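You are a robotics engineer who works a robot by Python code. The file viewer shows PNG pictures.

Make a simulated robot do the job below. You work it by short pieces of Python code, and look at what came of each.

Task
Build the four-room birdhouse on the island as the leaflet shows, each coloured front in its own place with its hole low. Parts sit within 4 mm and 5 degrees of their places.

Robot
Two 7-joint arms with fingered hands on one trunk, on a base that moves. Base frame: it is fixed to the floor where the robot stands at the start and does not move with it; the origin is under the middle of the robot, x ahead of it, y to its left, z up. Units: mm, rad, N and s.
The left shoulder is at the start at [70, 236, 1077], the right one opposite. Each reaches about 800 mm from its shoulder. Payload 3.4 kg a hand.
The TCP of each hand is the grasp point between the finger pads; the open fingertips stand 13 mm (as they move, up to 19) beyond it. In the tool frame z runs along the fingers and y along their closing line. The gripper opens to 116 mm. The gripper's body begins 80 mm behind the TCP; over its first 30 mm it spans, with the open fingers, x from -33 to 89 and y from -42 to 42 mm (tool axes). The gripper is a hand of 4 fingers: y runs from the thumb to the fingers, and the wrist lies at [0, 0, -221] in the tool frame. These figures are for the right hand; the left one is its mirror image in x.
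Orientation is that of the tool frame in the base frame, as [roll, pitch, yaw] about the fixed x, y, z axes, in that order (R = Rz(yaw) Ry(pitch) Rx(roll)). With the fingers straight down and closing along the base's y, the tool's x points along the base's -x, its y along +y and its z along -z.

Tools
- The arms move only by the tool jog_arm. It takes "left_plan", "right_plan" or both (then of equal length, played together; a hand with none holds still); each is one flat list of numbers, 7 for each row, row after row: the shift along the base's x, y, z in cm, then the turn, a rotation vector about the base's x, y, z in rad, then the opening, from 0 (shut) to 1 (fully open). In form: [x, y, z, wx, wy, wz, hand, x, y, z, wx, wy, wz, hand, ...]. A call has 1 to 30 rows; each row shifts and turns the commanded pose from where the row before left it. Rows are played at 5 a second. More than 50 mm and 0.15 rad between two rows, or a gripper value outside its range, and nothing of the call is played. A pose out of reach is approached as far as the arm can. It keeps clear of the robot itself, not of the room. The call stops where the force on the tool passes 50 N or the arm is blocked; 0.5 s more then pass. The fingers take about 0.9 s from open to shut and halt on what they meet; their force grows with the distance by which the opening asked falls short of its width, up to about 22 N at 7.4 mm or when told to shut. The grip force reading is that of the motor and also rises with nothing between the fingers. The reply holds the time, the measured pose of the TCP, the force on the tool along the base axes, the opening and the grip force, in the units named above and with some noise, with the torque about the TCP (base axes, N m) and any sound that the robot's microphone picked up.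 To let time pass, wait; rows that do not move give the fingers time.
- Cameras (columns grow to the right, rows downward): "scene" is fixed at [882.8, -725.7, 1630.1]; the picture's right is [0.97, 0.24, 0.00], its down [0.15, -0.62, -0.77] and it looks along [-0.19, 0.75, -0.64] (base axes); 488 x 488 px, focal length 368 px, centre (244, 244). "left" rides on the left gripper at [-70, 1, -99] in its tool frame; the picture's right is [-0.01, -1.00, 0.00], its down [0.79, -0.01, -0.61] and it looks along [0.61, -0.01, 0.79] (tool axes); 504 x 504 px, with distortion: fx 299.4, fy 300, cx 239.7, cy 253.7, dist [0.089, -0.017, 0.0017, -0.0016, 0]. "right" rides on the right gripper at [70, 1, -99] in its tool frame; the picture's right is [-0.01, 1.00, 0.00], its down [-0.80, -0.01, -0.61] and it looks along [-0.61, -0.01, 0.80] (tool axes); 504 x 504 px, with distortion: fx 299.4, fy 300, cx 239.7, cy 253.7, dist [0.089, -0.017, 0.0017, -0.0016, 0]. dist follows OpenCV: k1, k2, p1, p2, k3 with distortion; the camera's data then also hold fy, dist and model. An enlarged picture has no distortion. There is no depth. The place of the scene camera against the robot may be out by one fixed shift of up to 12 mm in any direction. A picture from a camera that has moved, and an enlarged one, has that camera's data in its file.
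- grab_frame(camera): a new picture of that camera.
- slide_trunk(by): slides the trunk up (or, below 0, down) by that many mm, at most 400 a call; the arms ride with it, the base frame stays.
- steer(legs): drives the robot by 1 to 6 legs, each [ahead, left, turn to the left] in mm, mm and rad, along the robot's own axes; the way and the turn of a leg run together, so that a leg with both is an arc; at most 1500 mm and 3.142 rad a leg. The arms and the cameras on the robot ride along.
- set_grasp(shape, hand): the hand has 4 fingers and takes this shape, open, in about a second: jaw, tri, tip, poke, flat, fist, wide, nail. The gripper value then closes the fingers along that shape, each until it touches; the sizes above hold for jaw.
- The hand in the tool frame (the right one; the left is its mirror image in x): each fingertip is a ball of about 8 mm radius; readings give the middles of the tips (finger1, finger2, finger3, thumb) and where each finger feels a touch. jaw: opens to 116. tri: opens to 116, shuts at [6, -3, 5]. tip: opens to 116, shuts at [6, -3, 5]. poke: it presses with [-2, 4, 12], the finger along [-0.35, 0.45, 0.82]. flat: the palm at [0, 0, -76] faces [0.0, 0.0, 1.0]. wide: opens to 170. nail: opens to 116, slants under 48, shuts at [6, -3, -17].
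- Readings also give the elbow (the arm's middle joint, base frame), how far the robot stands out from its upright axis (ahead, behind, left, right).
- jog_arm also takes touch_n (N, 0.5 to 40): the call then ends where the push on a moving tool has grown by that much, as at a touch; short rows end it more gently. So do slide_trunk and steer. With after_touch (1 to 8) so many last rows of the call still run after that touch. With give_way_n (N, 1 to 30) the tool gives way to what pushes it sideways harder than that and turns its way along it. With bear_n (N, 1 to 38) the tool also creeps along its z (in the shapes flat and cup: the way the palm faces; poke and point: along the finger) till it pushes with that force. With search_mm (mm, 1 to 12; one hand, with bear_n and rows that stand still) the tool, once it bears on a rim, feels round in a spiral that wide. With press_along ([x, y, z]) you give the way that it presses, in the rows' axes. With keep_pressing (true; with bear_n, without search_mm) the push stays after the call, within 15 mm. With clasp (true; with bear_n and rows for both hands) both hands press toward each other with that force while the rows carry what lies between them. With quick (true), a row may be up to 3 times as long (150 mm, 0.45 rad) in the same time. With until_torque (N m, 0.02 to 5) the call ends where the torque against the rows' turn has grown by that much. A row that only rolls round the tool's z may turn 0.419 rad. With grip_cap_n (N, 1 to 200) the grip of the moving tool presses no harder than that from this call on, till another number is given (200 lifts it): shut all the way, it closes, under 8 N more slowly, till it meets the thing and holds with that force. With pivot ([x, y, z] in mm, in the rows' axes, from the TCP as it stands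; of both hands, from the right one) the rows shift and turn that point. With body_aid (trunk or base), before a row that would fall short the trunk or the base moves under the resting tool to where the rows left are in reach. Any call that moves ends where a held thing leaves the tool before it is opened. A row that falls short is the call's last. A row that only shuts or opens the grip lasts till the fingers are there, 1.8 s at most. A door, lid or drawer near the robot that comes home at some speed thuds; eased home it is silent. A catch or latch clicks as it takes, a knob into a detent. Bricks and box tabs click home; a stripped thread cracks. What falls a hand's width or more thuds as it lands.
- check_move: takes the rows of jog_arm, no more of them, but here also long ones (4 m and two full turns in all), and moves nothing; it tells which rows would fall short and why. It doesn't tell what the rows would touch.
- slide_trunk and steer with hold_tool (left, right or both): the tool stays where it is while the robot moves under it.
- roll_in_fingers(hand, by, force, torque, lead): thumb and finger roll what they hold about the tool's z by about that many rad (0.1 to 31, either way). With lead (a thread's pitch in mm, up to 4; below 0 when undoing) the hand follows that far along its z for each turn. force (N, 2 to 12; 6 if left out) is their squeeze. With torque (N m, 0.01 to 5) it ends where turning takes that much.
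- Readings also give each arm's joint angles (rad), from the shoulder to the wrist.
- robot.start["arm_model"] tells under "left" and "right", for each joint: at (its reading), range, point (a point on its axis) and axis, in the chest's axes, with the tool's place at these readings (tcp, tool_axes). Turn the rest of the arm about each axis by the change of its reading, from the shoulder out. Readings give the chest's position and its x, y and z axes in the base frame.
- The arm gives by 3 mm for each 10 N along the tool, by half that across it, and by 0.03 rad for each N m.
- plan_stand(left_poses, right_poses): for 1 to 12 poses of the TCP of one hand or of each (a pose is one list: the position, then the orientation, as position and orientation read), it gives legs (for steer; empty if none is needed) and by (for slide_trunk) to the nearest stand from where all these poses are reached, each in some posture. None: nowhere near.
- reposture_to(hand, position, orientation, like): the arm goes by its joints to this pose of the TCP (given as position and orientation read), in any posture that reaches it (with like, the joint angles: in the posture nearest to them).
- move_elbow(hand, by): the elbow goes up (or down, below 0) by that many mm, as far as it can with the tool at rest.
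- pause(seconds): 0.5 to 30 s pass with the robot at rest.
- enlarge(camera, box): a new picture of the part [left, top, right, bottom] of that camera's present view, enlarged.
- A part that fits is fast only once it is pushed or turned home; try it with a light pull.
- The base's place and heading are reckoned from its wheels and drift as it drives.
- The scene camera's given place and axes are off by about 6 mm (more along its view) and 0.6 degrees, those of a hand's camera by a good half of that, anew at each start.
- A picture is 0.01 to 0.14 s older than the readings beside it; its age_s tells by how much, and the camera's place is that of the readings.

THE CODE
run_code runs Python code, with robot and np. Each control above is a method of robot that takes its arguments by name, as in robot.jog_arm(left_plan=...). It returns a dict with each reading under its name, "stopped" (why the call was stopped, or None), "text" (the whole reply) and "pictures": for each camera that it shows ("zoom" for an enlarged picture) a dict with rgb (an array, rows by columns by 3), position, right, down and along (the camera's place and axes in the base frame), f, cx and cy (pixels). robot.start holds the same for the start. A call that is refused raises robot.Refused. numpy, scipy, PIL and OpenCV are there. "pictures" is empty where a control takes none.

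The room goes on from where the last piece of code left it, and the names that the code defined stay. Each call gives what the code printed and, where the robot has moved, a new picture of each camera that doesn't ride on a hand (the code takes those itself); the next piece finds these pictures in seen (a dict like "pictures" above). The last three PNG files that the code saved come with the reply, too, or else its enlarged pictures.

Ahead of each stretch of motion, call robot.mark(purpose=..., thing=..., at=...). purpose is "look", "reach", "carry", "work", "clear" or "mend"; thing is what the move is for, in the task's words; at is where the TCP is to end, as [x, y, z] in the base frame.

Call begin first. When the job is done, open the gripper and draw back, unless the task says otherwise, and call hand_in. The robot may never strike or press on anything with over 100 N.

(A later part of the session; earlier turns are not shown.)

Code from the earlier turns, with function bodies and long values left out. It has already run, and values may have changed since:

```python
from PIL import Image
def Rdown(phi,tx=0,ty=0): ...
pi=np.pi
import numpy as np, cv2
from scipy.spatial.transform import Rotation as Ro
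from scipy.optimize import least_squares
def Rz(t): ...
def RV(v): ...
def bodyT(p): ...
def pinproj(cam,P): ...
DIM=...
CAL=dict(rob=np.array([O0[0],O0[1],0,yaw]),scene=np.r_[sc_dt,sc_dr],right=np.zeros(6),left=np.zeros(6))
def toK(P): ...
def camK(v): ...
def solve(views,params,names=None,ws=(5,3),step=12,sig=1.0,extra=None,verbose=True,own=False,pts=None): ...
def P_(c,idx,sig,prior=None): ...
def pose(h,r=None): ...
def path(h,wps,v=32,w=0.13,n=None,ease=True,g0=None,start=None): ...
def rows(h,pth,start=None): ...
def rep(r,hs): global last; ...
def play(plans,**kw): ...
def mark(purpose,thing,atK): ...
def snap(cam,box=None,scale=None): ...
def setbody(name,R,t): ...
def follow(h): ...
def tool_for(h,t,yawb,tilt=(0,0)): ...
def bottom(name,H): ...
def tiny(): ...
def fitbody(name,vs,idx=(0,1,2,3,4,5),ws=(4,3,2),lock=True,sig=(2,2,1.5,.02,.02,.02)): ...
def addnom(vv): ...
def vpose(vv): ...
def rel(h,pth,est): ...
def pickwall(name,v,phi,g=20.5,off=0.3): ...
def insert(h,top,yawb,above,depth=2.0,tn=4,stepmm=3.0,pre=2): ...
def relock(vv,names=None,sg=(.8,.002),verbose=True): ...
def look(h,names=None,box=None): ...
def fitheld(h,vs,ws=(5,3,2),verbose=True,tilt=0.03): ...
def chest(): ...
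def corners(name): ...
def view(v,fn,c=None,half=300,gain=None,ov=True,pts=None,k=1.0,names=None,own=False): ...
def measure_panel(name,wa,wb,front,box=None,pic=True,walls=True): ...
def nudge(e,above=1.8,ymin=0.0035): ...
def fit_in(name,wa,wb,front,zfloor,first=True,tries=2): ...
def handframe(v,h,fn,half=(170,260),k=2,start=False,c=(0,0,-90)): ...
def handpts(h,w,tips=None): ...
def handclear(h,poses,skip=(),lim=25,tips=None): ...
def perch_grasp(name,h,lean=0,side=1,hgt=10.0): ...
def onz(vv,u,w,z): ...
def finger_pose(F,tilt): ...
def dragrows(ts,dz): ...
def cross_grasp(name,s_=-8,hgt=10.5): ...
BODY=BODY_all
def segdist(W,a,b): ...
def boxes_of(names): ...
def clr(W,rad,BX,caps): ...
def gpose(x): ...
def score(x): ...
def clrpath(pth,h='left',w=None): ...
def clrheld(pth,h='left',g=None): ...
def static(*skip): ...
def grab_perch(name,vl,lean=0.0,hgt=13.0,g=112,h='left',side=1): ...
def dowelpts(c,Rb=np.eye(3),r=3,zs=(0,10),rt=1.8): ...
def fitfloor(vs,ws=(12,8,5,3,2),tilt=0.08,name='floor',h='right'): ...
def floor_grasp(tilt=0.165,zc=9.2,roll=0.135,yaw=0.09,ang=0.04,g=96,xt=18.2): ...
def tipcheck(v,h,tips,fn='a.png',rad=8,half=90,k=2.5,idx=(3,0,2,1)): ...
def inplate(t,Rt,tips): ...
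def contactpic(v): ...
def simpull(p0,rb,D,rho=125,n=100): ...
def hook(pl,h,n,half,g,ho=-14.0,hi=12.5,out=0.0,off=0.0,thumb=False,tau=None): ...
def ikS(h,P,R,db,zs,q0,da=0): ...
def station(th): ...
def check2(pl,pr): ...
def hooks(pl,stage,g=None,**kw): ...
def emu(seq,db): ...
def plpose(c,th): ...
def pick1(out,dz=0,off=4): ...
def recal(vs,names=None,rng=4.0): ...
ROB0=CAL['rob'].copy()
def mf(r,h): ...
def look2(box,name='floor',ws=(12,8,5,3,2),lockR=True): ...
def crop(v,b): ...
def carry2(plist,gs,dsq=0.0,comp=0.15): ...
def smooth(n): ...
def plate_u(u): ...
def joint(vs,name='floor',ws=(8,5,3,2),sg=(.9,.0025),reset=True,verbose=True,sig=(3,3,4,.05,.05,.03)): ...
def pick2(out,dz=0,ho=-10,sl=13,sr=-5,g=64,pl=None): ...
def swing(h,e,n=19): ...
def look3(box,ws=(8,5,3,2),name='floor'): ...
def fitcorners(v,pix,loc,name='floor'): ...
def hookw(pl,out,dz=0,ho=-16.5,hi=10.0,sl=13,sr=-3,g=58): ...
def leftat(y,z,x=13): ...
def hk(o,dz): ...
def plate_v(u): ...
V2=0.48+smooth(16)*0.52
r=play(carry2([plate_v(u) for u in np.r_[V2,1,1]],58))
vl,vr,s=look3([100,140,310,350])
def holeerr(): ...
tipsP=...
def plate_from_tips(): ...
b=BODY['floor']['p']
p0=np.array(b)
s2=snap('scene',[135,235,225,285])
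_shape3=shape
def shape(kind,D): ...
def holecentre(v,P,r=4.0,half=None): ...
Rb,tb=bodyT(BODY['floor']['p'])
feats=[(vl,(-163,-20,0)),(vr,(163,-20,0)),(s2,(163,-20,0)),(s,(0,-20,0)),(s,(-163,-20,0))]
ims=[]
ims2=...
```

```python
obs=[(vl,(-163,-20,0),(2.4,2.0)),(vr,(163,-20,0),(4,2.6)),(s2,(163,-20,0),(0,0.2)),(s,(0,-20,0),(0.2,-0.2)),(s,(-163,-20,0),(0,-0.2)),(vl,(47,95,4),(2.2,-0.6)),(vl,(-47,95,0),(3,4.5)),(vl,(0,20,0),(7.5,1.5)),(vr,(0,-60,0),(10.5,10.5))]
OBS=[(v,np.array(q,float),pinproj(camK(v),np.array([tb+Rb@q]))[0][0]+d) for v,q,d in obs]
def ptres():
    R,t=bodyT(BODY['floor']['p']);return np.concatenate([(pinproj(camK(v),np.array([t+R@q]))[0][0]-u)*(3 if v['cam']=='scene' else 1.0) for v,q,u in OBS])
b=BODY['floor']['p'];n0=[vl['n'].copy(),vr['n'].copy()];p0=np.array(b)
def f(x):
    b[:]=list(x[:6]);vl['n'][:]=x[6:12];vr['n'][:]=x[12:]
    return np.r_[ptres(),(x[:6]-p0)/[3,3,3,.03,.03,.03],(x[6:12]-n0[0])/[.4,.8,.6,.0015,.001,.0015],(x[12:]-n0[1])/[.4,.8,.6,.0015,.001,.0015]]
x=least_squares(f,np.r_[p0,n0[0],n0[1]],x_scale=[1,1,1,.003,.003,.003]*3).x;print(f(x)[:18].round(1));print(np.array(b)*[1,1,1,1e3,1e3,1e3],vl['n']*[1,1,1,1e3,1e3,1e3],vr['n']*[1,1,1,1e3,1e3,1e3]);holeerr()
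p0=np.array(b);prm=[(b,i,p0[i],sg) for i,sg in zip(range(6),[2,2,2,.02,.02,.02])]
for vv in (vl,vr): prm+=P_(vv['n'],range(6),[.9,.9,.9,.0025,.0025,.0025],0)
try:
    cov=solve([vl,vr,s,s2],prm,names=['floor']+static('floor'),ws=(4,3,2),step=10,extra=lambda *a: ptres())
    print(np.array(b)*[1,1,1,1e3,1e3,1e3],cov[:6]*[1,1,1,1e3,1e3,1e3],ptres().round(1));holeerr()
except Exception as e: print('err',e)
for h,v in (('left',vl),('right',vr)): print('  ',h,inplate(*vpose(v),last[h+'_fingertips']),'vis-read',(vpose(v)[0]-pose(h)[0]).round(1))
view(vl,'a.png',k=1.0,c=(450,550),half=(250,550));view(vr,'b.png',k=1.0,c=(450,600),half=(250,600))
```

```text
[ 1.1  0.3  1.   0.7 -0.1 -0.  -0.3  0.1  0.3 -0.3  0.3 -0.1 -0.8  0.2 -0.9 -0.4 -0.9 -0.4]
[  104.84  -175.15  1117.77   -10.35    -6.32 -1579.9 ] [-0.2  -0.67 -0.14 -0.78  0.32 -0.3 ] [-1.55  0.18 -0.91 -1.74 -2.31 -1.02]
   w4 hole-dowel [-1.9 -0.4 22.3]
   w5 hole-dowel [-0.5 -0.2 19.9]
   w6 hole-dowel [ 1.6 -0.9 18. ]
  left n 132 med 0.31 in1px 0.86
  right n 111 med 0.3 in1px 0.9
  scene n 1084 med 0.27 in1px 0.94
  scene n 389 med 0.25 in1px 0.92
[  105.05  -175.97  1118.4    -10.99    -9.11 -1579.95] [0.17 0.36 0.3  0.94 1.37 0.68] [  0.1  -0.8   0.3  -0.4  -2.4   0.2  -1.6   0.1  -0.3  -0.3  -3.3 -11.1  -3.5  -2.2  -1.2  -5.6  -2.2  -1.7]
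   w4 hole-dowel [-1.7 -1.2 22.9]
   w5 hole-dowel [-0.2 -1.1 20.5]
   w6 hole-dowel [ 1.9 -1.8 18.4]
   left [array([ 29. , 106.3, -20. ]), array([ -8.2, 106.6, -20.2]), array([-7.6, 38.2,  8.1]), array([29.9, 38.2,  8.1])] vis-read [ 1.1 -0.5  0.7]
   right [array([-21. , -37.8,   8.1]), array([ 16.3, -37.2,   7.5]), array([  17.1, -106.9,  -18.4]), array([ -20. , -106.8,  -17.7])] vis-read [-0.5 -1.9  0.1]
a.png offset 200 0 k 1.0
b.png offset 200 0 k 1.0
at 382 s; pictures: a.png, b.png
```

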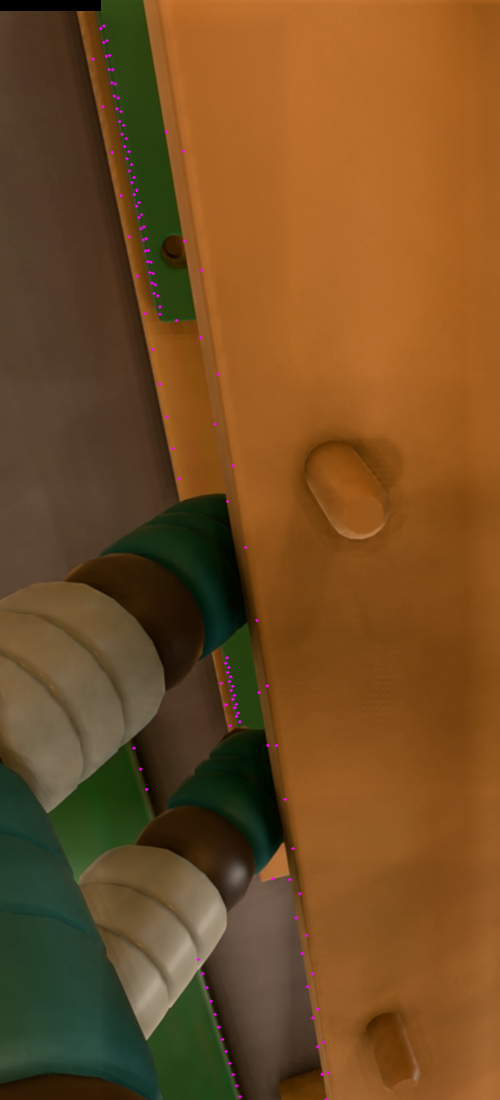

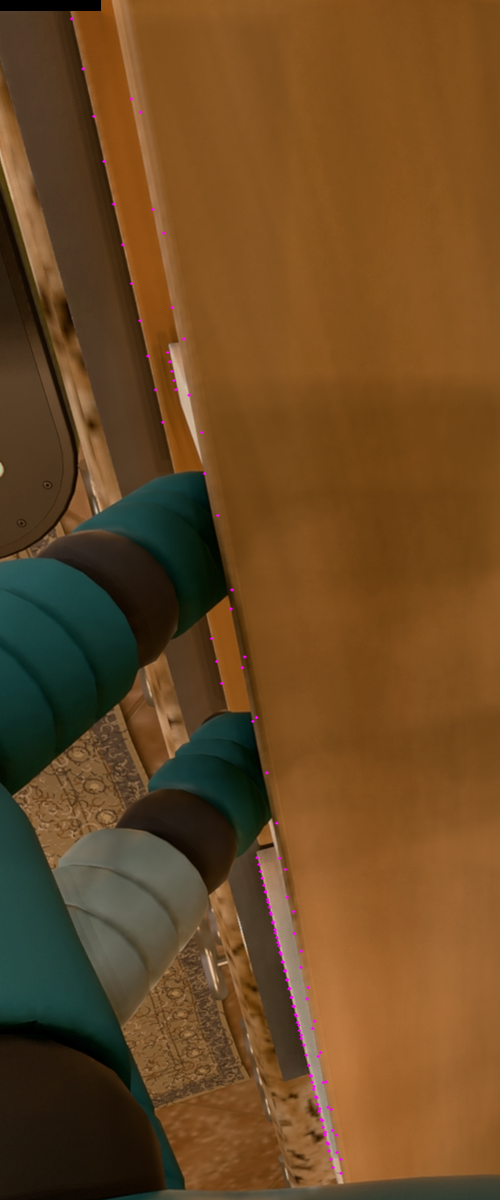

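```python
BODY['floor']['p'][:]=[104.9,-175.5,1118.0,-0.0105,-0.0075,-1.580]
RF=Rz(-pi/2+0.0015);tF=np.array([105.16,-174.56,1097.2])
Rb,tb=bodyT(BODY['floor']['p']);rv=Ro.from_matrix(RF@Rb.T).as_rotvec()
pls=[(RV(rv*f)@Rb,tb+(tF+[0,0,14.5]-tb)*f) for f in (0.4,0.8,1,1)]
r=play(carry2(pls,58));setbody('floor',*pls[-1])
for h in ('left','right'): print(h,mf(r,h))
print('from tips',np.array([*plate_from_tips()[1],*Ro.from_matrix(plate_from_tips()[0]@RF.T).as_rotvec()*1000]).round(1))
vlo,vro=vl,vr
vl=snap('left');vr=snap('right');s=snap('scene',[100,140,310,350]);s2=snap('scene',[135,235,225,285])
for vv in (vl,vr): addnom(vv);relock(vv,names=static('floor'))
def track(v0,v1,u,h=28,rng=14):
    a=np.array(v0['rgb']).astype(np.float32);b=np.array(v1['rgb']).astype(np.float32);x,y=np.round(u).astype(int)
    T=a[y-h:y+h,x-h:x+h];S=b[y-h-rng:y+h+rng,x-h-rng:x+h+rng];m=cv2.matchTemplate(S,T,cv2.TM_CCOEFF_NORMED);j,i=np.unravel_index(m.argmax(),m.shape)
    return u+[i-rng,j-rng]
Rb,tb=bodyT(BODY['floor']['p']);O2=[]
for v,q,u in OBS:
    if v['cam']!='scene': w=vl if v['cam']=='left' else vr;u2=track(v,w,u,h=20);O2.append((w,q,u2));print(v['cam'],q,(u2-u).round(1))
for v,q in ((s2,(163,-20,0)),(s,(0,-20,0)),(s,(-163,-20,0))):
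    c,u=holecentre(v,tb+Rb@q);O2.append((v,np.array(q,float),c+[0.65,0.6]));print('scene',q,(c+[0.65,0.6]-u).round(1))
OBS=O2
def ptfit():
    b=BODY['floor']['p'];n0=[vl['n'].copy(),vr['n'].copy()];p0=np.array(b)
    def f(x):
        b[:]=list(x[:6]);vl['n'][:]=x[6:12];vr['n'][:]=x[12:]
        return np.r_[ptres(),(x[:6]-p0)/[1.5,1.5,1.5,.02,.02,.02],(x[6:12]-n0[0])/[.4,.8,.6,.0015,.001,.0015],(x[12:]-n0[1])/[.4,.8,.6,.0015,.001,.0015]]
    x=least_squares(f,np.r_[p0,n0[0],n0[1]],x_scale=[1,1,1,.003,.003,.003]*3).x;print(f(x)[:18].round(1));print(np.array(b)*[1,1,1,1e3,1e3,1e3]);holeerr()
ptfit()
view(s2,'c.png',k=2)
```

```text
t 383.2 stopped: None
 left K=[ 179.8 -186.  1110.5] phi=1.5787 tilt=[ -0.2 378.9] F=[ 6.4  0.6 -2.4] T=[0.02 0.18 0.01] w=58.3 g=0.1 q=[ 1.4   0.4  -1.65  1.22  1.75 -1.65  0.81]
 right K=[  31.1 -172.2 1111.5] phi=1.5857 tilt=[  12.7 -351.7] F=[-6.6  0.1 -1.3] T=[-0.   -0.28 -0.05] w=57.7 g=0.2 q=[ 1.48 -0.22 -1.84  1.73  1.1  -1.48  2.02]
   ["left joints allow a turn about the tool's z of: [3.84, -2.269]", "right joints allow a turn about the tool's z of: [1.571, -5.061]", 'left_touch=[[-18.6, 32.8, -2.7], [18.2, 33.2, -3.5], [19.1, -34.6, 10.3], [-17.5, -35.1, 10.9]]', 'right_touch=[[18.1, 35.3, 11.6], [-18.3, 36.8, 11.4], [-19.5, -32.5, -1.8], [19.2, -32.2, -2.3]]']
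left [ 6.4  0.6 -2.4]
right [-6.6  0.1 -1.3]
from tips [ 105.4 -174.  1110.6   -2.3    2.3   -0.2]
  left n 99 med 0.44 in1px 0.86
  right n 57 med 0.2 in1px 1.0
left [-163.  -20.    0.] [1. 4.]
right [163. -20.   0.] [-4. -1.]
left [47. 95.  4.] [ 2. -3.]
left [-47.  95.   0.] [0. 0.]
left [ 0. 20.  0.] [-1. -1.]
right [  0. -60.   0.] [-1.  0.]
scene (163, -20, 0) [-1.7  1.2]
scene (0, -20, 0) [ 0.  -0.3]
scene (-163, -20, 0) [ 1.5 -1.5]
[ 0.7  0.1  1.2  0.3  0.3 -0.4 -0.3  0.3 -1.2  0.  -0.8 -0.1 -0.1 -0.1 -0.3  0.2  0.3 -0.3]
[  104.91  -174.23  1111.4      6.71     2.96 -1575.05]
   w4 hole-dowel [-1.1  0.6 13.3]
   w5 hole-dowel [-0.5  0.8 13.7]
   w6 hole-dowel [ 0.8  0.1 14.6]
at 383 s; pictures: scene, c.png
```

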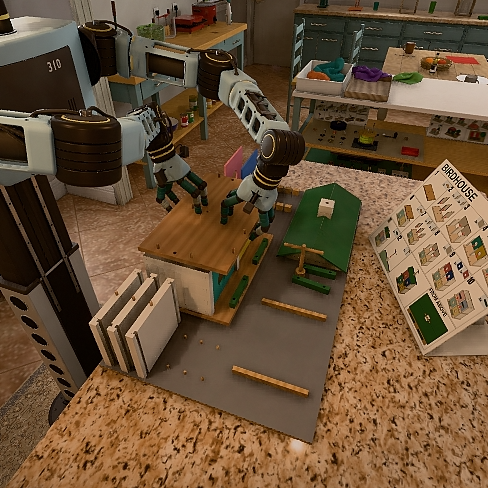

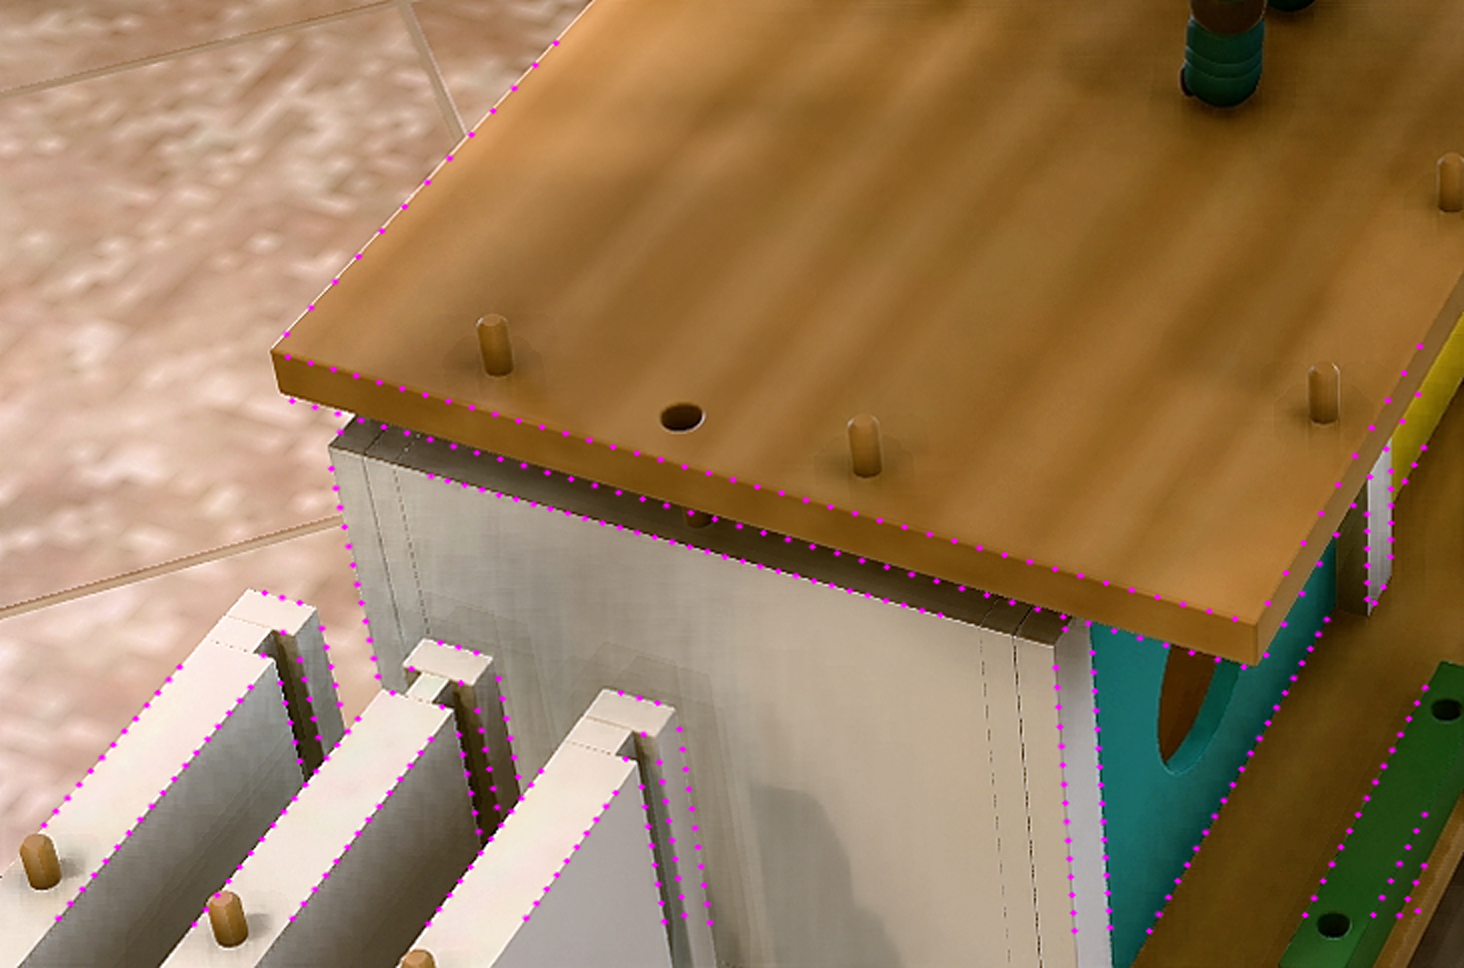

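```python
tF=np.array([105.16,-174.6,1096.9]);RF=Rz(-pi/2+0.002)
pls=[(RF,tF+[0,0,d]) for d in (13.5,12,10.5,8.7,6.5,4.2,2,0.2,-0.6,-0.6,-0.6)]
r=play(carry2(pls,58),touch_n=3);setbody('floor',RF,tF)
for h in ('left','right'): print(h,mf(r,h))
print('from tips',np.array([*plate_from_tips()[1],*Ro.from_matrix(plate_from_tips()[0]@RF.T).as_rotvec()*1000]).round(1))
s=snap('scene',[110,150,290,320],scale=6);view(s,'c.png',k=1.2)
```

```text
t 386.1 stopped: stopped in row 11 (right hand): the force on the tool changed by as much as was asked; the commanded pose now lies on the row's line, as far along as the tool got
 left K=[ 179.  -184.4 1097.1] phi=1.5887 tilt=[ -7.7 376. ] F=[ 4.5  0.1 -2.1] T=[-0.03  0.08 -0.01] w=57.5 g=0.1 q=[ 1.37  0.39 -1.65  1.19  1.73 -1.62  0.8 ]
 right K=[  31.5 -171.6 1097. ] phi=1.5937 tilt=[  15.7 -361. ] F=[-4.2 -0.2  0.6] T=[ 0.04 -0.33 -0.03] w=57.7 g=0.1 q=[ 1.46 -0.22 -1.87  1.71  1.07 -1.46  2.03]
   ["left joints allow a turn about the tool's z of: [3.665, -2.269]", "right joints allow a turn about the tool's z of: [1.571, -4.363]", 'left_mean force=[7.28, -1.06, -0.9]', 'left_touch=[[-19.8, 32.2, -2.6], [17.9, 33.6, -2.6], [19.2, -35.1, 10.9], [-18.7, -33.6, 10.9]]', 'right_mean force=[-5.96, 1.08, 1.69]', 'right_touch=[[16.6, 36.9, 11.9], [-20.0, 37.8, 12.6], [-18.7, -32.3, -1.9], [18.8, -32.5, -1.4]]']
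left [ 7.4 -0.3 -0.9]
right [-6.   0.4  1.7]
from tips [ 105.5 -173.1 1097.2    7.9   -5.8    7.1]
at 386 s; pictures: scene, c.png
```

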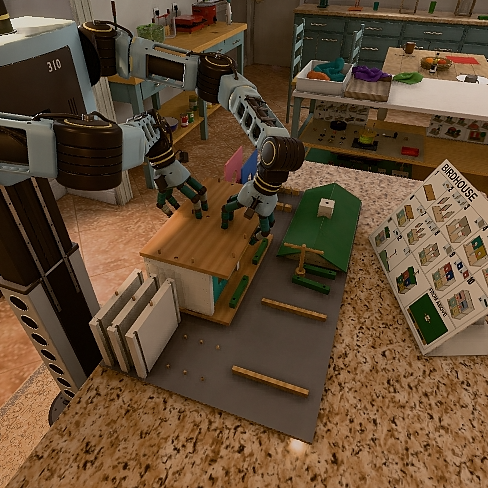

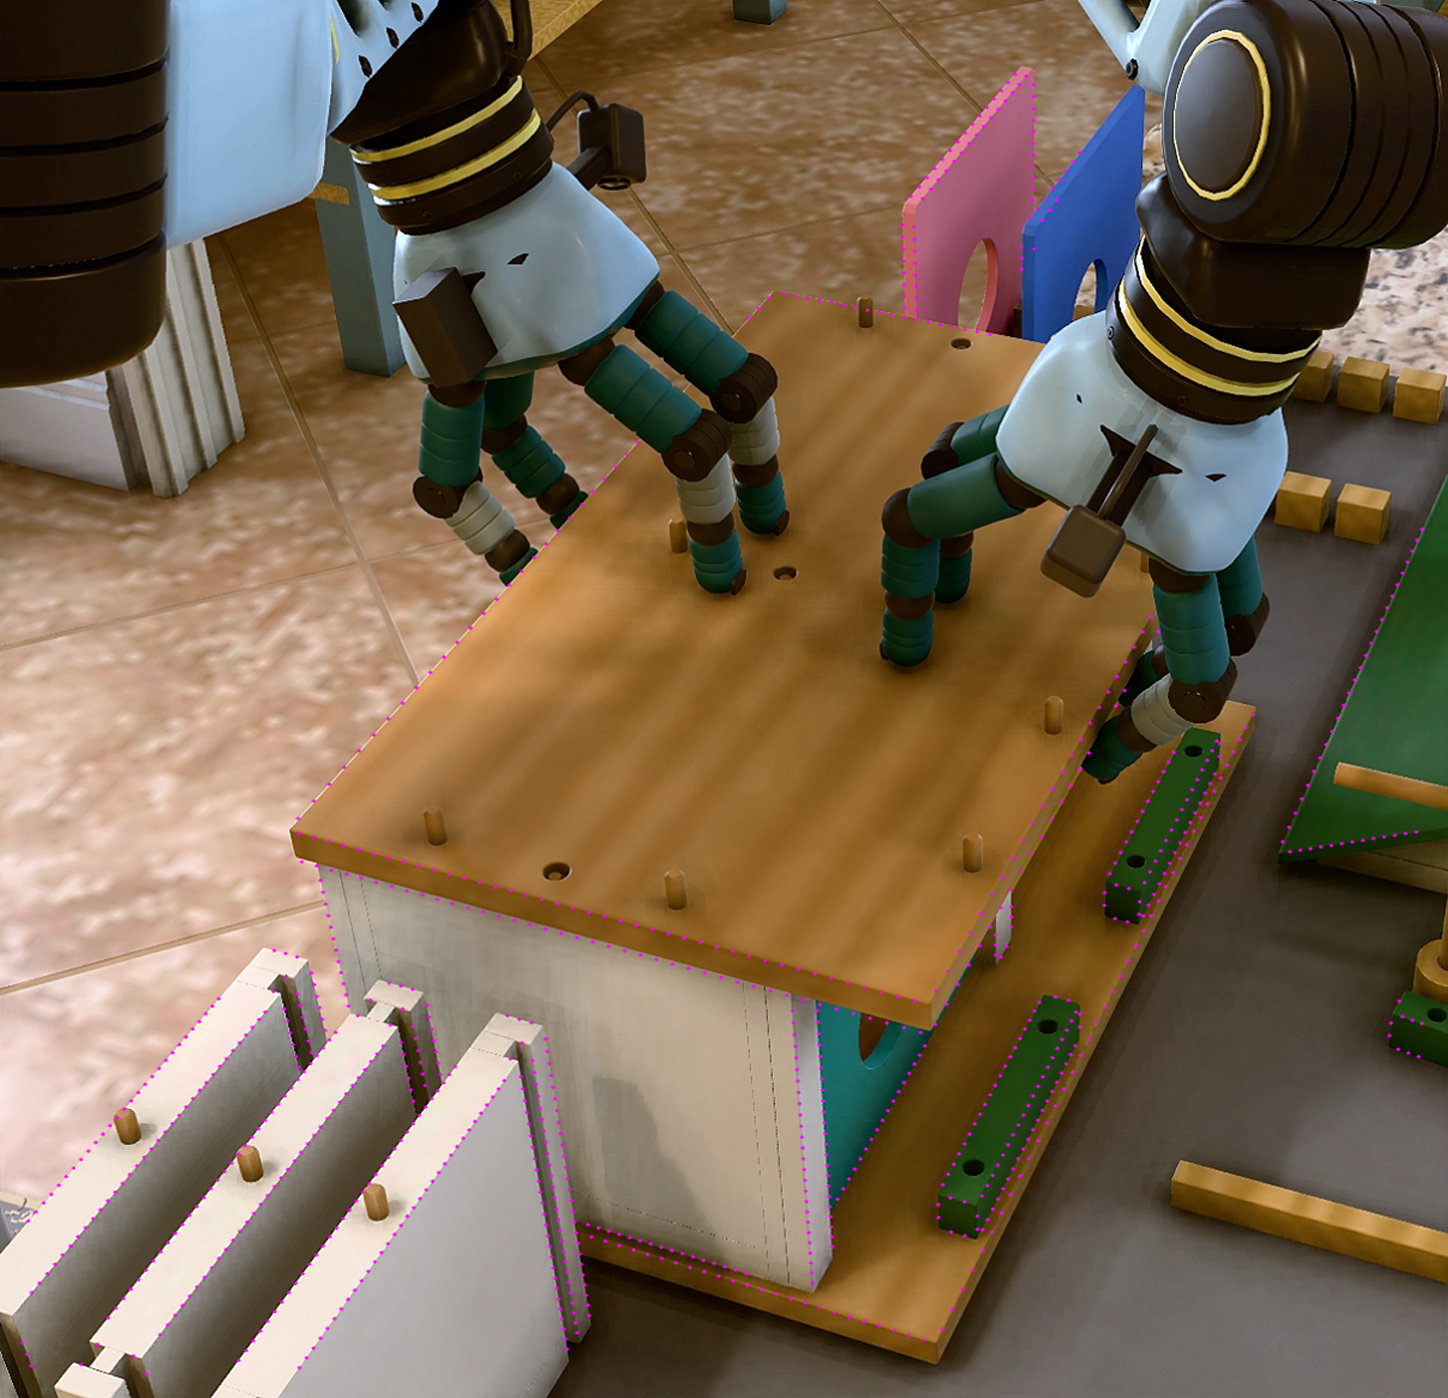

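```python
pL,RL=pose('left');pR,RR=pose('right');ea=np.array([1.,0,0])
mark('clear','mid floor',pR-ea*14+[0,0,50])
seq=[(1.5,0.3),(4,1.0),(7.5,2),(11,3.5),(13.5,6)]
r=play({'left':[(pL+ea*d+[0,0,z],RL,58) for d,z in seq],'right':[(pR-ea*d+[0,0,z],RR,58) for d,z in seq]})
print(r.get('left_touch'),r.get('right_touch'))
vl=snap('left');vr=snap('right');s=snap('scene',[110,150,290,320],scale=6)
for vv in (vl,vr): addnom(vv);relock(vv,names=static('floor'))
DIM['pT']=11.2
fitbody('floor',[s],sig=(.7,.7,.5,.005,.005,.005))
for h,v in (('left',vl),('right',vr)): print('  ',h,inplate(*vpose(v),last[h+'_fingertips']))
Rb,tb=bodyT(BODY['floor']['p'])
Image.fromarray(np.hstack([view(s,None,c=tb+Rb@[x,-20,0],half=25,k=8,ov=False) for x in (163,0,-163)])).save('a.png');view(s,'c.png',k=0.8)
```

```text
t 387.6 stopped: None
 left K=[ 192.6 -185.3 1100.2] phi=1.5927 tilt=[ -8.2 375.1] F=[-0.3  0.2 -0.5] T=[-0.02 -0.   -0.01] w=57.5 g=0.0 q=[ 1.38  0.36 -1.64  1.11  1.73 -1.65  0.76]
 right K=[  19.1 -171.2 1102.4] phi=1.5947 tilt=[  15.9 -350.7] F=[-0.8  0.5  0.2] T=[-0.08  0.01  0.  ] w=56.7 g=0.0 q=[ 1.46 -0.23 -1.86  1.74  1.08 -1.49  2.05]
   ["left joints allow a turn about the tool's z of: [3.665, -2.269]", "right joints allow a turn about the tool's z of: [1.396, -4.014]"]
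None None
  left n 160 med 0.37 in1px 0.89
  right n 158 med 0.79 in1px 0.6
  scene n 182 med 0.86 in1px 0.63
floor [  105.09  -174.19  1097.07     0.67     0.07 -1567.07] +- [0.23 0.39 0.35 1.01 1.75 1.31]
   left [array([ 30.6, 118.6, -14.2]), array([ -7. , 117.7, -14.1]), array([-5.8, 50.6, 13.6]), array([31.5, 51.1, 14. ])]
   right [array([-21.6, -52.4,  15. ]), array([ 16.6, -51.4,  14.4]), array([  17.9, -118.7,   -9.6]), array([ -18.5, -121. ,  -11.8])]
at 388 s; pictures: scene, a.png, c.png
```

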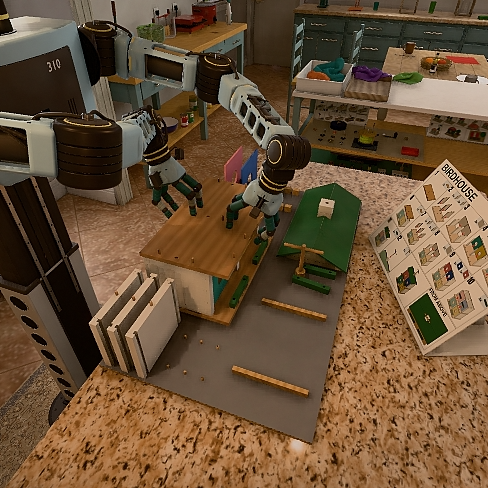

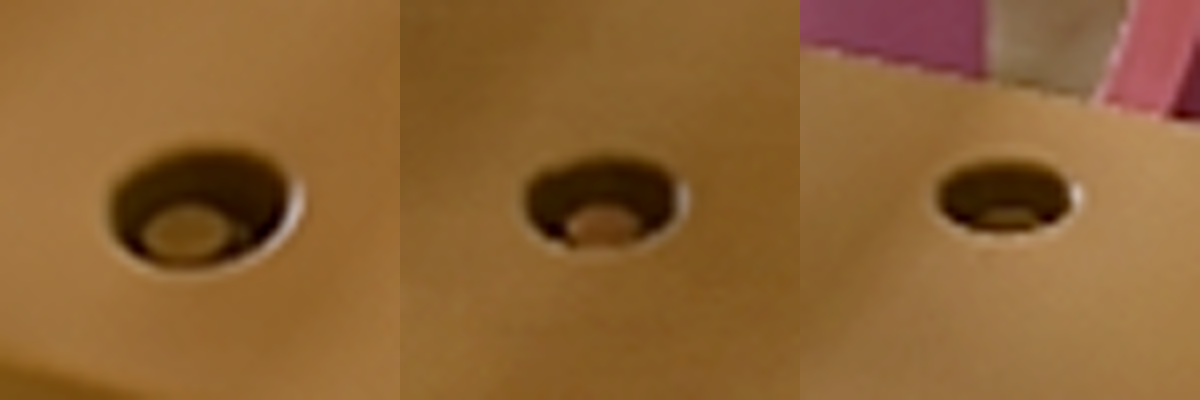

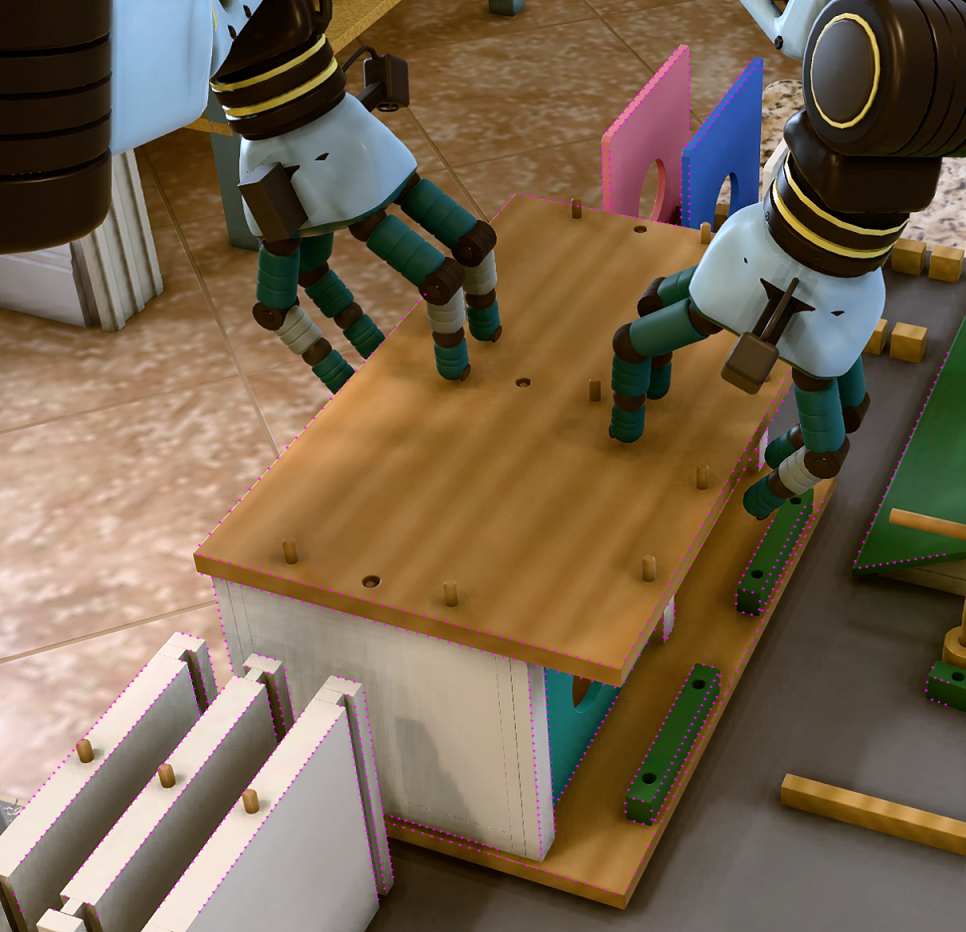

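```python
DIM['pT']=12
def shape(kind,D):
    E,B=_shape3(kind,D)
    if kind=='floor':
        x,y=D['pL']/2,D['pW']/2;c=[(-x,-y,-11.1),(x,-y,-11.1),(x,y,-11.1),(-x,y,-11.1)]
        E=list(E)+[(c[i],c[(i+1)%4]) for i in range(4)]
    return E,B
pL,RL=pose('left');pR,RR=pose('right');DB=142
w3=np.array(BODY['w3']['p'][:3])
pr=path('right',[(pR+[-2,0,30],RR,58,10),(pR+[5,-25,62],Rdown(pi/2+0.35),50,20),([60,-380,1165],Rdown(pi),30,30),(w3+[0,-DB,75],Rdown(-pi/2+0.25),20.5,20),(w3+[0,-DB,55],Rdown(BODY['w3']['p'][5]-pi),20.5)],v=34,w=0.145)
pl=path('left',[(pL+[2,0,30],RL,58,10),(pL+[0,25,62],None,58,20),([139,220-DB,1160],Rdown(pi/2),30)],n=min(len(pr),20))
print(len(pr),handclear('right',pr),handclear('left',pl));print(check2(pl+[pl[-1]]*(len(pr)-len(pl)),pr)[:100] if len(pr)<=30 else 'long')
tiny()
```

```text
29 {'floor': 6.2, 'w5': 14.7, 'b3': 23.3, 'b4': 22.8} {'floor': 7.0, 'w5': 21.0, 'teal': 23.4, 'yellow': 23.4}
every row is in reach
left fingertips at the last pose, as now bent (base frame): [[727.0, 194.0, 11
at 388 s; pictures: scene, none.png
```

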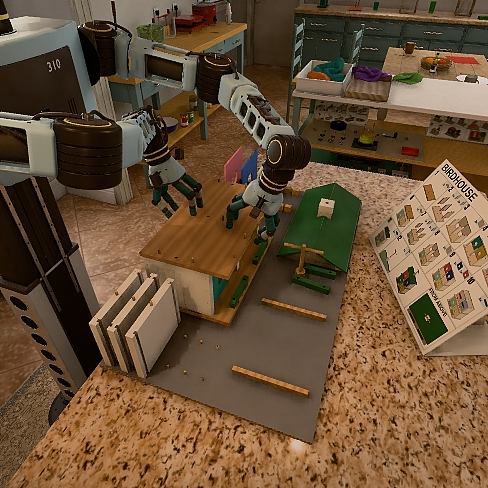

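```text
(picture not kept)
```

```python
mark('reach','side wall',w3)
r=play({'right':pr,'left':pl})
if not r['stopped']:
    r=robot.steer(legs=[[2,DB,0]]);last.update(r);rep(r,['left','right']);print(r['robot x, y, heading'],chest()[1],r['trunk travel left (down, up)'])
vl=snap('left');vr=snap('right');addnom(vl);addnom(vr)
recal([vl,vr],rng=5.0)
print(pose('left')[0],pose('right')[0],CAL['rob']-ROB0)
view(vl,'a.png',k=0.6);view(vr,'b.png',k=0.6)
```

```text
t 394.6 stopped: None
 right K=[  87.4 -592.6 1119.9] phi=-1.5553 tilt=[-5.1  5.5] F=[-0.4 -0.  -0.5] T=[-0.04 -0.   -0.01] w=20.9 g=0.0 q=[ 1.48  1.33 -1.76  2.18  1.39 -1.36 -2.27]
 left K=[ 138.3   78.3 1162.2] phi=1.5687 tilt=[ 1.  -2.6] F=[ 0.8 -0.1 -0.5] T=[ 0.   -0.02  0.02] w=29.1 g=0.1 q=[ 1.46  1.37 -1.58  1.86  1.51 -1.46  0.48]
   ["left joints allow a turn about the tool's z of: [3.491, -2.443]", "right joints allow a turn about the tool's z of: [5.236, -0.698]"]
t 396.5 stopped: None
 left K=[ 139.3  221.1 1161.5] phi=1.5667 tilt=[-1.  -2.6] F=[0.4 0.1 0.4] T=[-0.02  0.01  0.03] w=29.1 g=0.1 q=[ 1.46  1.37 -1.58  1.86  1.51 -1.46  0.48]
 right K=[  85.9 -448.4 1122. ] phi=-1.5583 tilt=[-1.1  6.6] F=[ 0.9 -0.4  0.2] T=[-0.02  0.01 -0.02] w=20.9 g=0.0 q=[ 1.48  1.33 -1.76  2.18  1.4  -1.36 -2.27]
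[237.2, 20.1, -0.093] [-287.98 -164.99 1426.5 ] [-936.0, 4.0]
  left n 335 med 0.5 in1px 0.79
  right n 349 med 0.32 in1px 0.93
rob change [-1.82  0.27  0.    2.9 ] [array([-0.3, -0.1,  0.8, -1.3,  2.2,  0.8]), array([ 0.1,  0.5, -0.7, -0.5,  0.6, -1.7])]
[ 141.75  220.57 1161.5 ] [  86.46 -448.74 1122.  ] [-2.97  2.86  0.    0.  ]
at 397 s; pictures: scene, a.png, b.png
```

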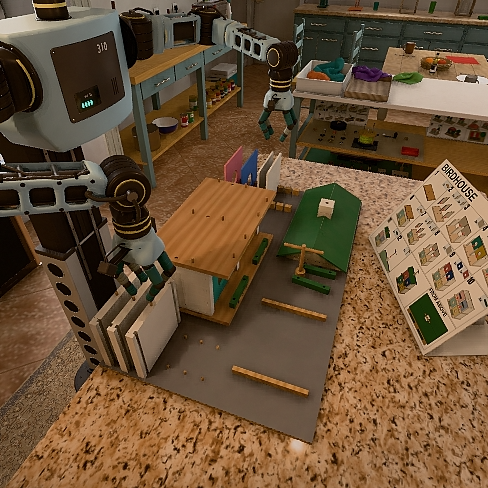

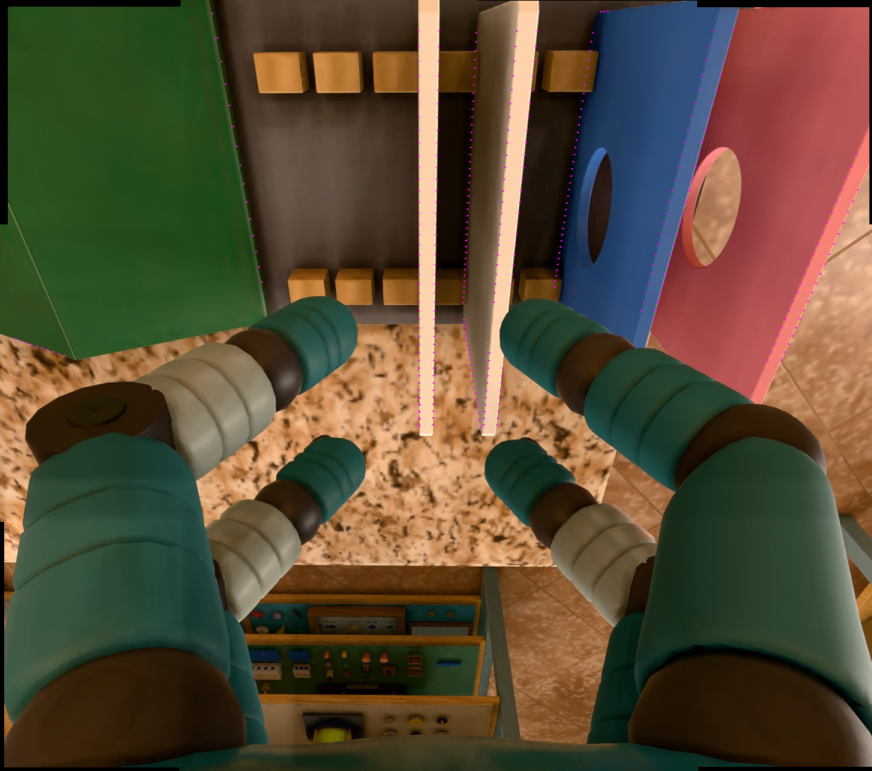

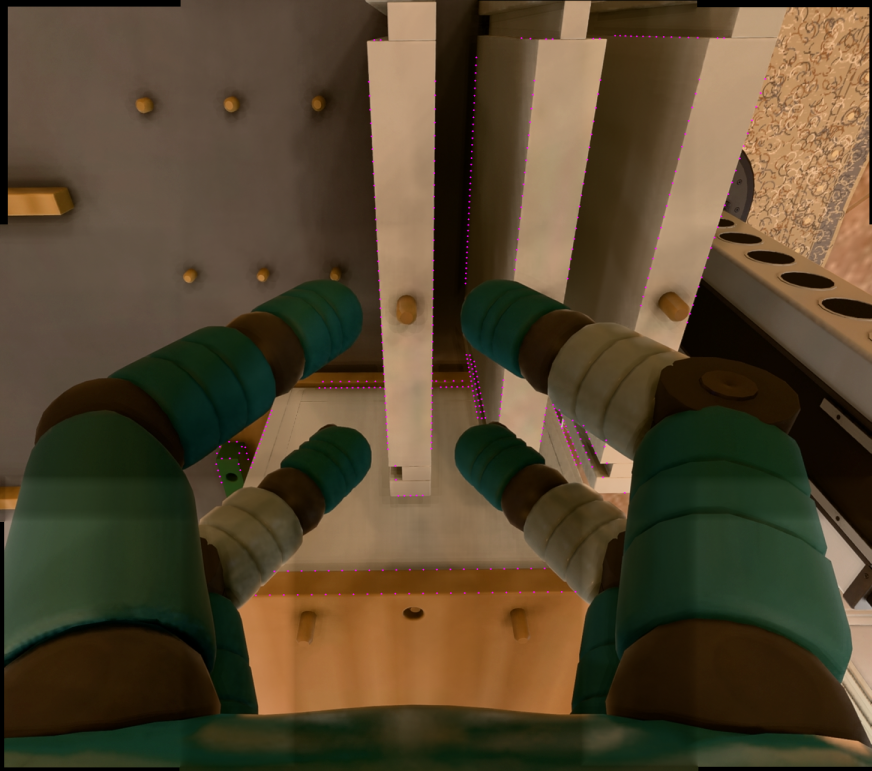

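```python
s=snap('scene',[110,150,290,320],scale=6)
fitbody('floor',[s,vr],lock=False,sig=(.7,.7,.5,.003,.003,.005))
fitbody('w3',[vr],lock=False,idx=(0,1,5),sig=(1,1,1,.01,.01,.01))
def walltop(x):
    Rb,tb=bodyT(BODY['floor']['p']);return tb+Rb@[x,-20,0]+[0,0,140]
print([walltop(x) for x in (-163,0,163)])
est=vpose(vr);pw=np.array(BODY['w3']['p'][:3]);Rw=Rdown(BODY['w3']['p'][5]-pi)
r=play({'right':rel('right',[(pw+[0.3,0,dz],Rw,20.5) for dz in (50,40,30,22,20)],est)})
vr=look('right')
ok=pickwall('w3',vr,BODY['w3']['p'][5]-pi);print(ok)
tiny()
```

```text
scene n 191 med 0.15 in1px 0.93
  right n 45 med 0.4 in1px 0.98
floor [  105.2   -174.5   1097.31     0.8      0.95 -1566.54] +- [0.17 0.37 0.28 0.61 1.26 0.88]
  right n 91 med 0.27 in1px 1.0
w3 [  87.78 -449.43 1065.8     0.      0.   1580.71] +- [0.04 0.13 1.24]
[array([  84.5 ,  -11.59, 1237.46]), array([  85.2 , -174.59, 1237.33]), array([  85.89, -337.59, 1237.2 ])]
t 398.1 stopped: None
 right K=[  88.7 -450.8 1085. ] phi=-1.5612 tilt=[2.  1.6] F=[-0.3 -0.1  0.7] T=[ 0.02 -0.05 -0.01] w=20.9 g=0.1 q=[ 1.4   1.3  -1.79  2.13  1.32 -1.27 -2.26]
   ["right joints allow a turn about the tool's z of: [5.236, -0.698]"]
  right n 319 med 0.32 in1px 0.89
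  visual pose [  87.79 -450.97 1085.48] vs reading [-0.9  -0.14  0.48] [ 0.24 -2.57  0.63]
correction [0.29 1.53]
t 399.7 stopped: None
 right K=[  88.2 -449.  1065.1] phi=-1.5612 tilt=[4.  1.6] F=[-0.1 -0.6  0.4] T=[-0.01  0.02 -0.01] w=20.9 g=0.0 q=[ 1.36  1.27 -1.81  2.1   1.28 -1.22 -2.26]
   ["right joints allow a turn about the tool's z of: [5.236, -0.698]"]
t 400.7 stopped: None
 right K=[  89.5 -449.1 1063.6] phi=-1.5612 tilt=[4.  1.6] F=[0.1 0.2 0.1] T=[0.01 0.   0.02] w=11.9 g=21.6 q=[ 1.35  1.26 -1.81  2.09  1.28 -1.22 -2.26]
   ["right joints allow a turn about the tool's z of: [5.236, -0.698]", 'right_mean force=[-0.19, 0.1, 0.82]', 'right_touch=[[18.3, 7.9, 3.9], [-18.7, 8.0, 4.7], [-18.3, -7.9, 4.4], [17.7, -7.9, 4.0]]']
  tips [[19.0, 13.2, 4.2], [-18.4, 13.1, 5.2], [-18.3, -13.2, 4.1], [17.5, -13.0, 4.2]]
True
at 401 s; pictures: scene, none.png
```

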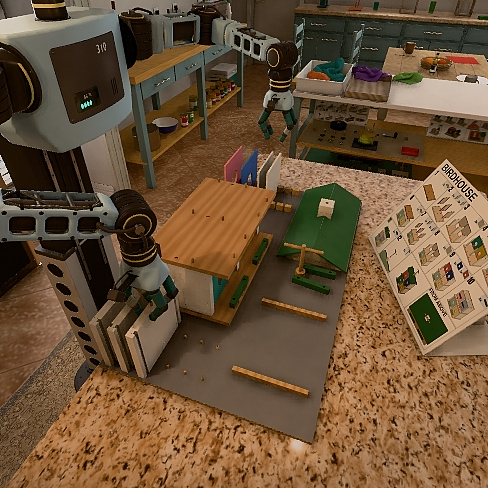

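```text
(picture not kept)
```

```python
YF=BODY['floor']['p'][5]+pi/2
def carry_wall(name,x,yawb,da=0):
    top=walltop(x);P,Rt=tool_for('right',top+[0,0,18],yawb);p,R=pose('right')
    wps=[(p+[0,0,22],R,None,6),([p[0]+da,p[1],1150 if da else 1200],R,None,20),([p[0]+da*1.1,p[1],1272],R,None,25),([P[0],P[1]-min(60,0.25*abs(P[1]-p[1])),1278],Rt,None,25),(P+[0,0,12],Rt,None,8),(P,Rt)]
    pth=path('right',wps,v=32,w=0.14);return pth,top
pth,top=carry_wall('w3',-163,YF)
print(len(pth),robot.check_move(right_plan=rows('right',pth[:30]))['text'][:200])
mark('carry','side wall',top)
r=play({'right':pth+[pth[-1]]});follow('right')
UB=[100,95,300,300]
vr=look('right',names=static('w3'));s=snap('scene',UB)
fitheld('right',[vr,s]);print(bottom('w3',140),top)
view(vr,'a.png',k=0.6);view(s,'c.png',k=0.8)
```

```text
23 every row is in reach
right fingertips at the last pose, as now bent (base frame): [[609.0, 149.0, 1252.0], [647.0, 145.0, 1251.0], [644.0, 119.0, 1252.0], [608.0, 123.0, 1252.0]]
t 406.7 stopped: None
 right K=[  84.2  -11.2 1253.2] phi=-3.1404 tilt=[3.6 4. ] F=[ 0.3 -0.3 -1.6] T=[ 0.02 -0.05  0.02] w=12.2 g=21.8 q=[ 1.78 -0.2  -1.61  1.32  1.79 -1.54 -0.05]
   ["right joints allow a turn about the tool's z of: [3.142, -2.967]", 'right_touch=[[18.5, 8.0, 3.5], [-19.5, 8.5, 3.5], [-19.4, -7.9, 4.6], [18.1, -8.1, 5.0]]']
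  right n 223 med 0.29 in1px 0.81
  visual pose [  83.06  -11.96 1254.36] vs reading [-1.18 -0.8   1.16] [ 0.13  2.44 -0.34]
  right n 86 med 0.19 in1px 0.91
  scene n 324 med 0.16 in1px 0.97
w3 pose [  83.72  -12.07 1256.84   -9.1    14.72   -7.28] change [ -0.52  -0.91   2.13 -11.09   6.72  -8.8 ] +- [0.07 0.03 0.11 2.36 1.23 0.85]
[  81.66  -13.34 1116.86] [  84.5   -11.59 1237.46]
at 407 s; pictures: scene, a.png, c.png
```

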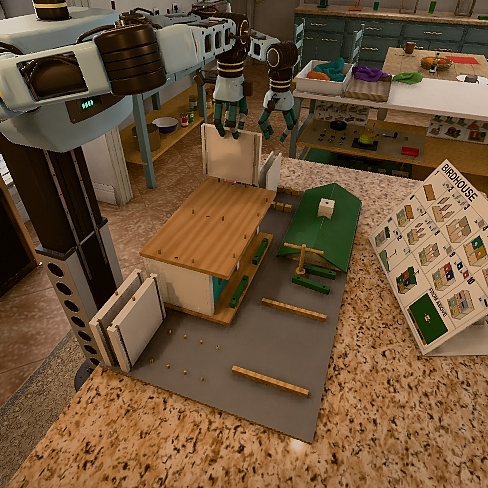

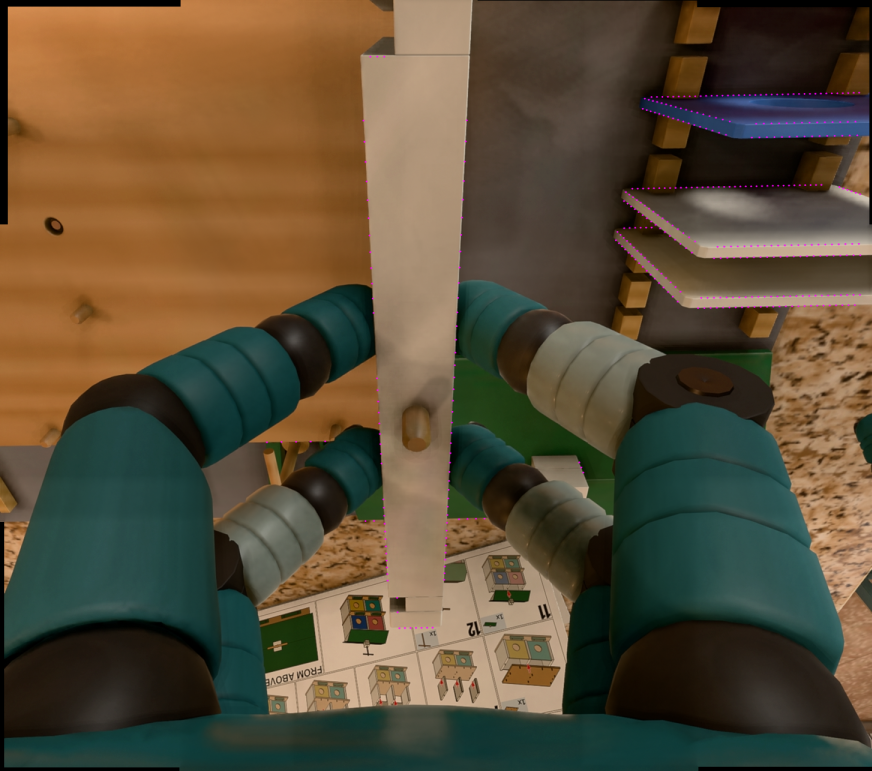

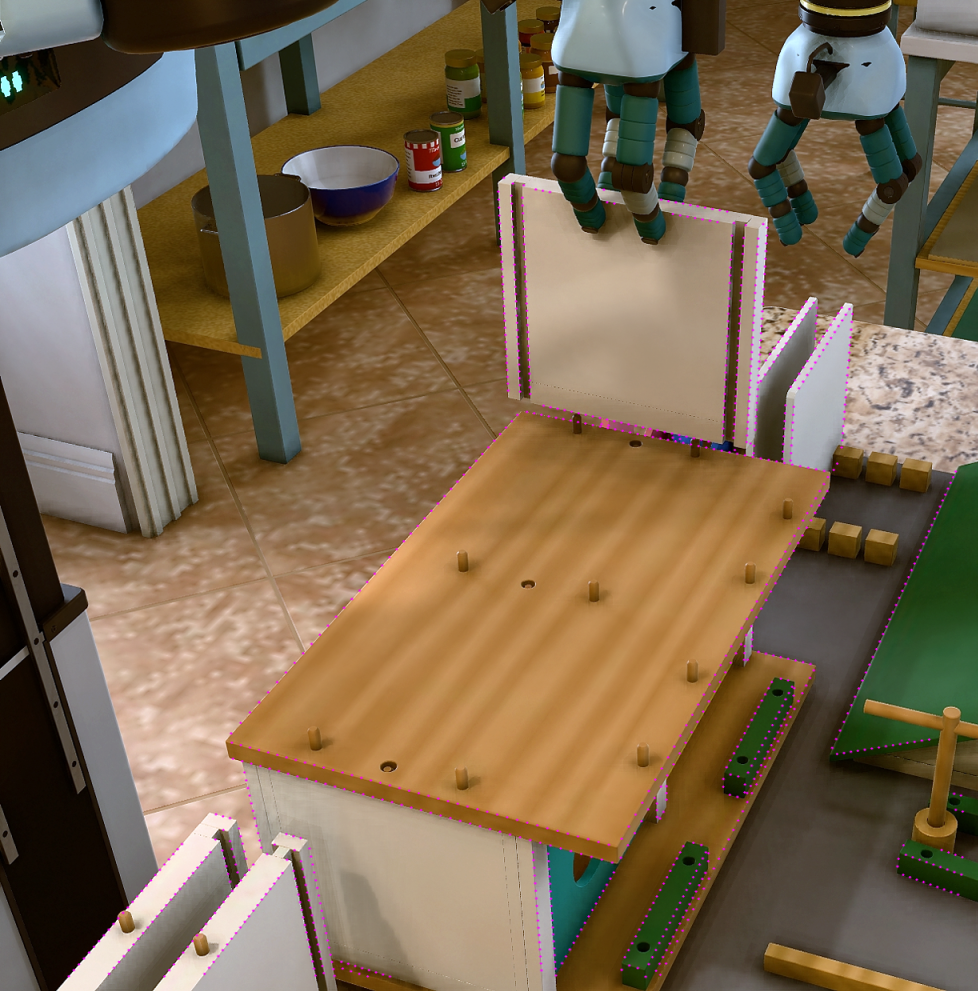

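```python
mark('work','side wall',top)
r=insert('right',top,YF,15)
vr=look('right',names=static('w3'));s=snap('scene',UB)
fitheld('right',[vr,s]);print(bottom('w3',140),top)
view(s,'c.png',k=0.8)
```

```text
t 409.2 stopped: stopped in row 8 (right hand): the force on the tool changed by as much as was asked; the commanded pose now lies on the row's line, as far along as the tool got
 right K=[  84.5  -10.6 1235. ] phi=-3.1304 tilt=[  8.7 -10.9] F=[ 0.4 -0.2  0.5] T=[-0.    0.01 -0.01] w=12.3 g=21.7 q=[ 1.76 -0.2  -1.66  1.34  1.77 -1.48 -0.05]
   ["right joints allow a turn about the tool's z of: [3.142, -2.967]", 'right_touch=[[19.1, 7.9, 3.9], [-19.2, 8.0, 4.1], [-19.3, -8.5, 4.3], [18.5, -7.7, 4.3]]']
  height over seat 1.16
  right n 216 med 0.29 in1px 0.88
  visual pose [  83.94  -11.06 1236.05] vs reading [-0.53 -0.43  1.05] [-1.33 -0.01  0.7 ]
  right n 82 med 0.21 in1px 0.99
  scene n 314 med 0.15 in1px 1.0
w3 pose [  85.03  -11.27 1238.29   -5.7     1.65    3.72] change [ 1.11  0.29 -0.34 -1.62  1.96  1.01] +- [0.12 0.03 0.1  2.27 1.57 0.86]
[  84.8   -12.07 1098.29] [  84.5   -11.59 1237.46]
at 409 s; pictures: scene, c.png
```

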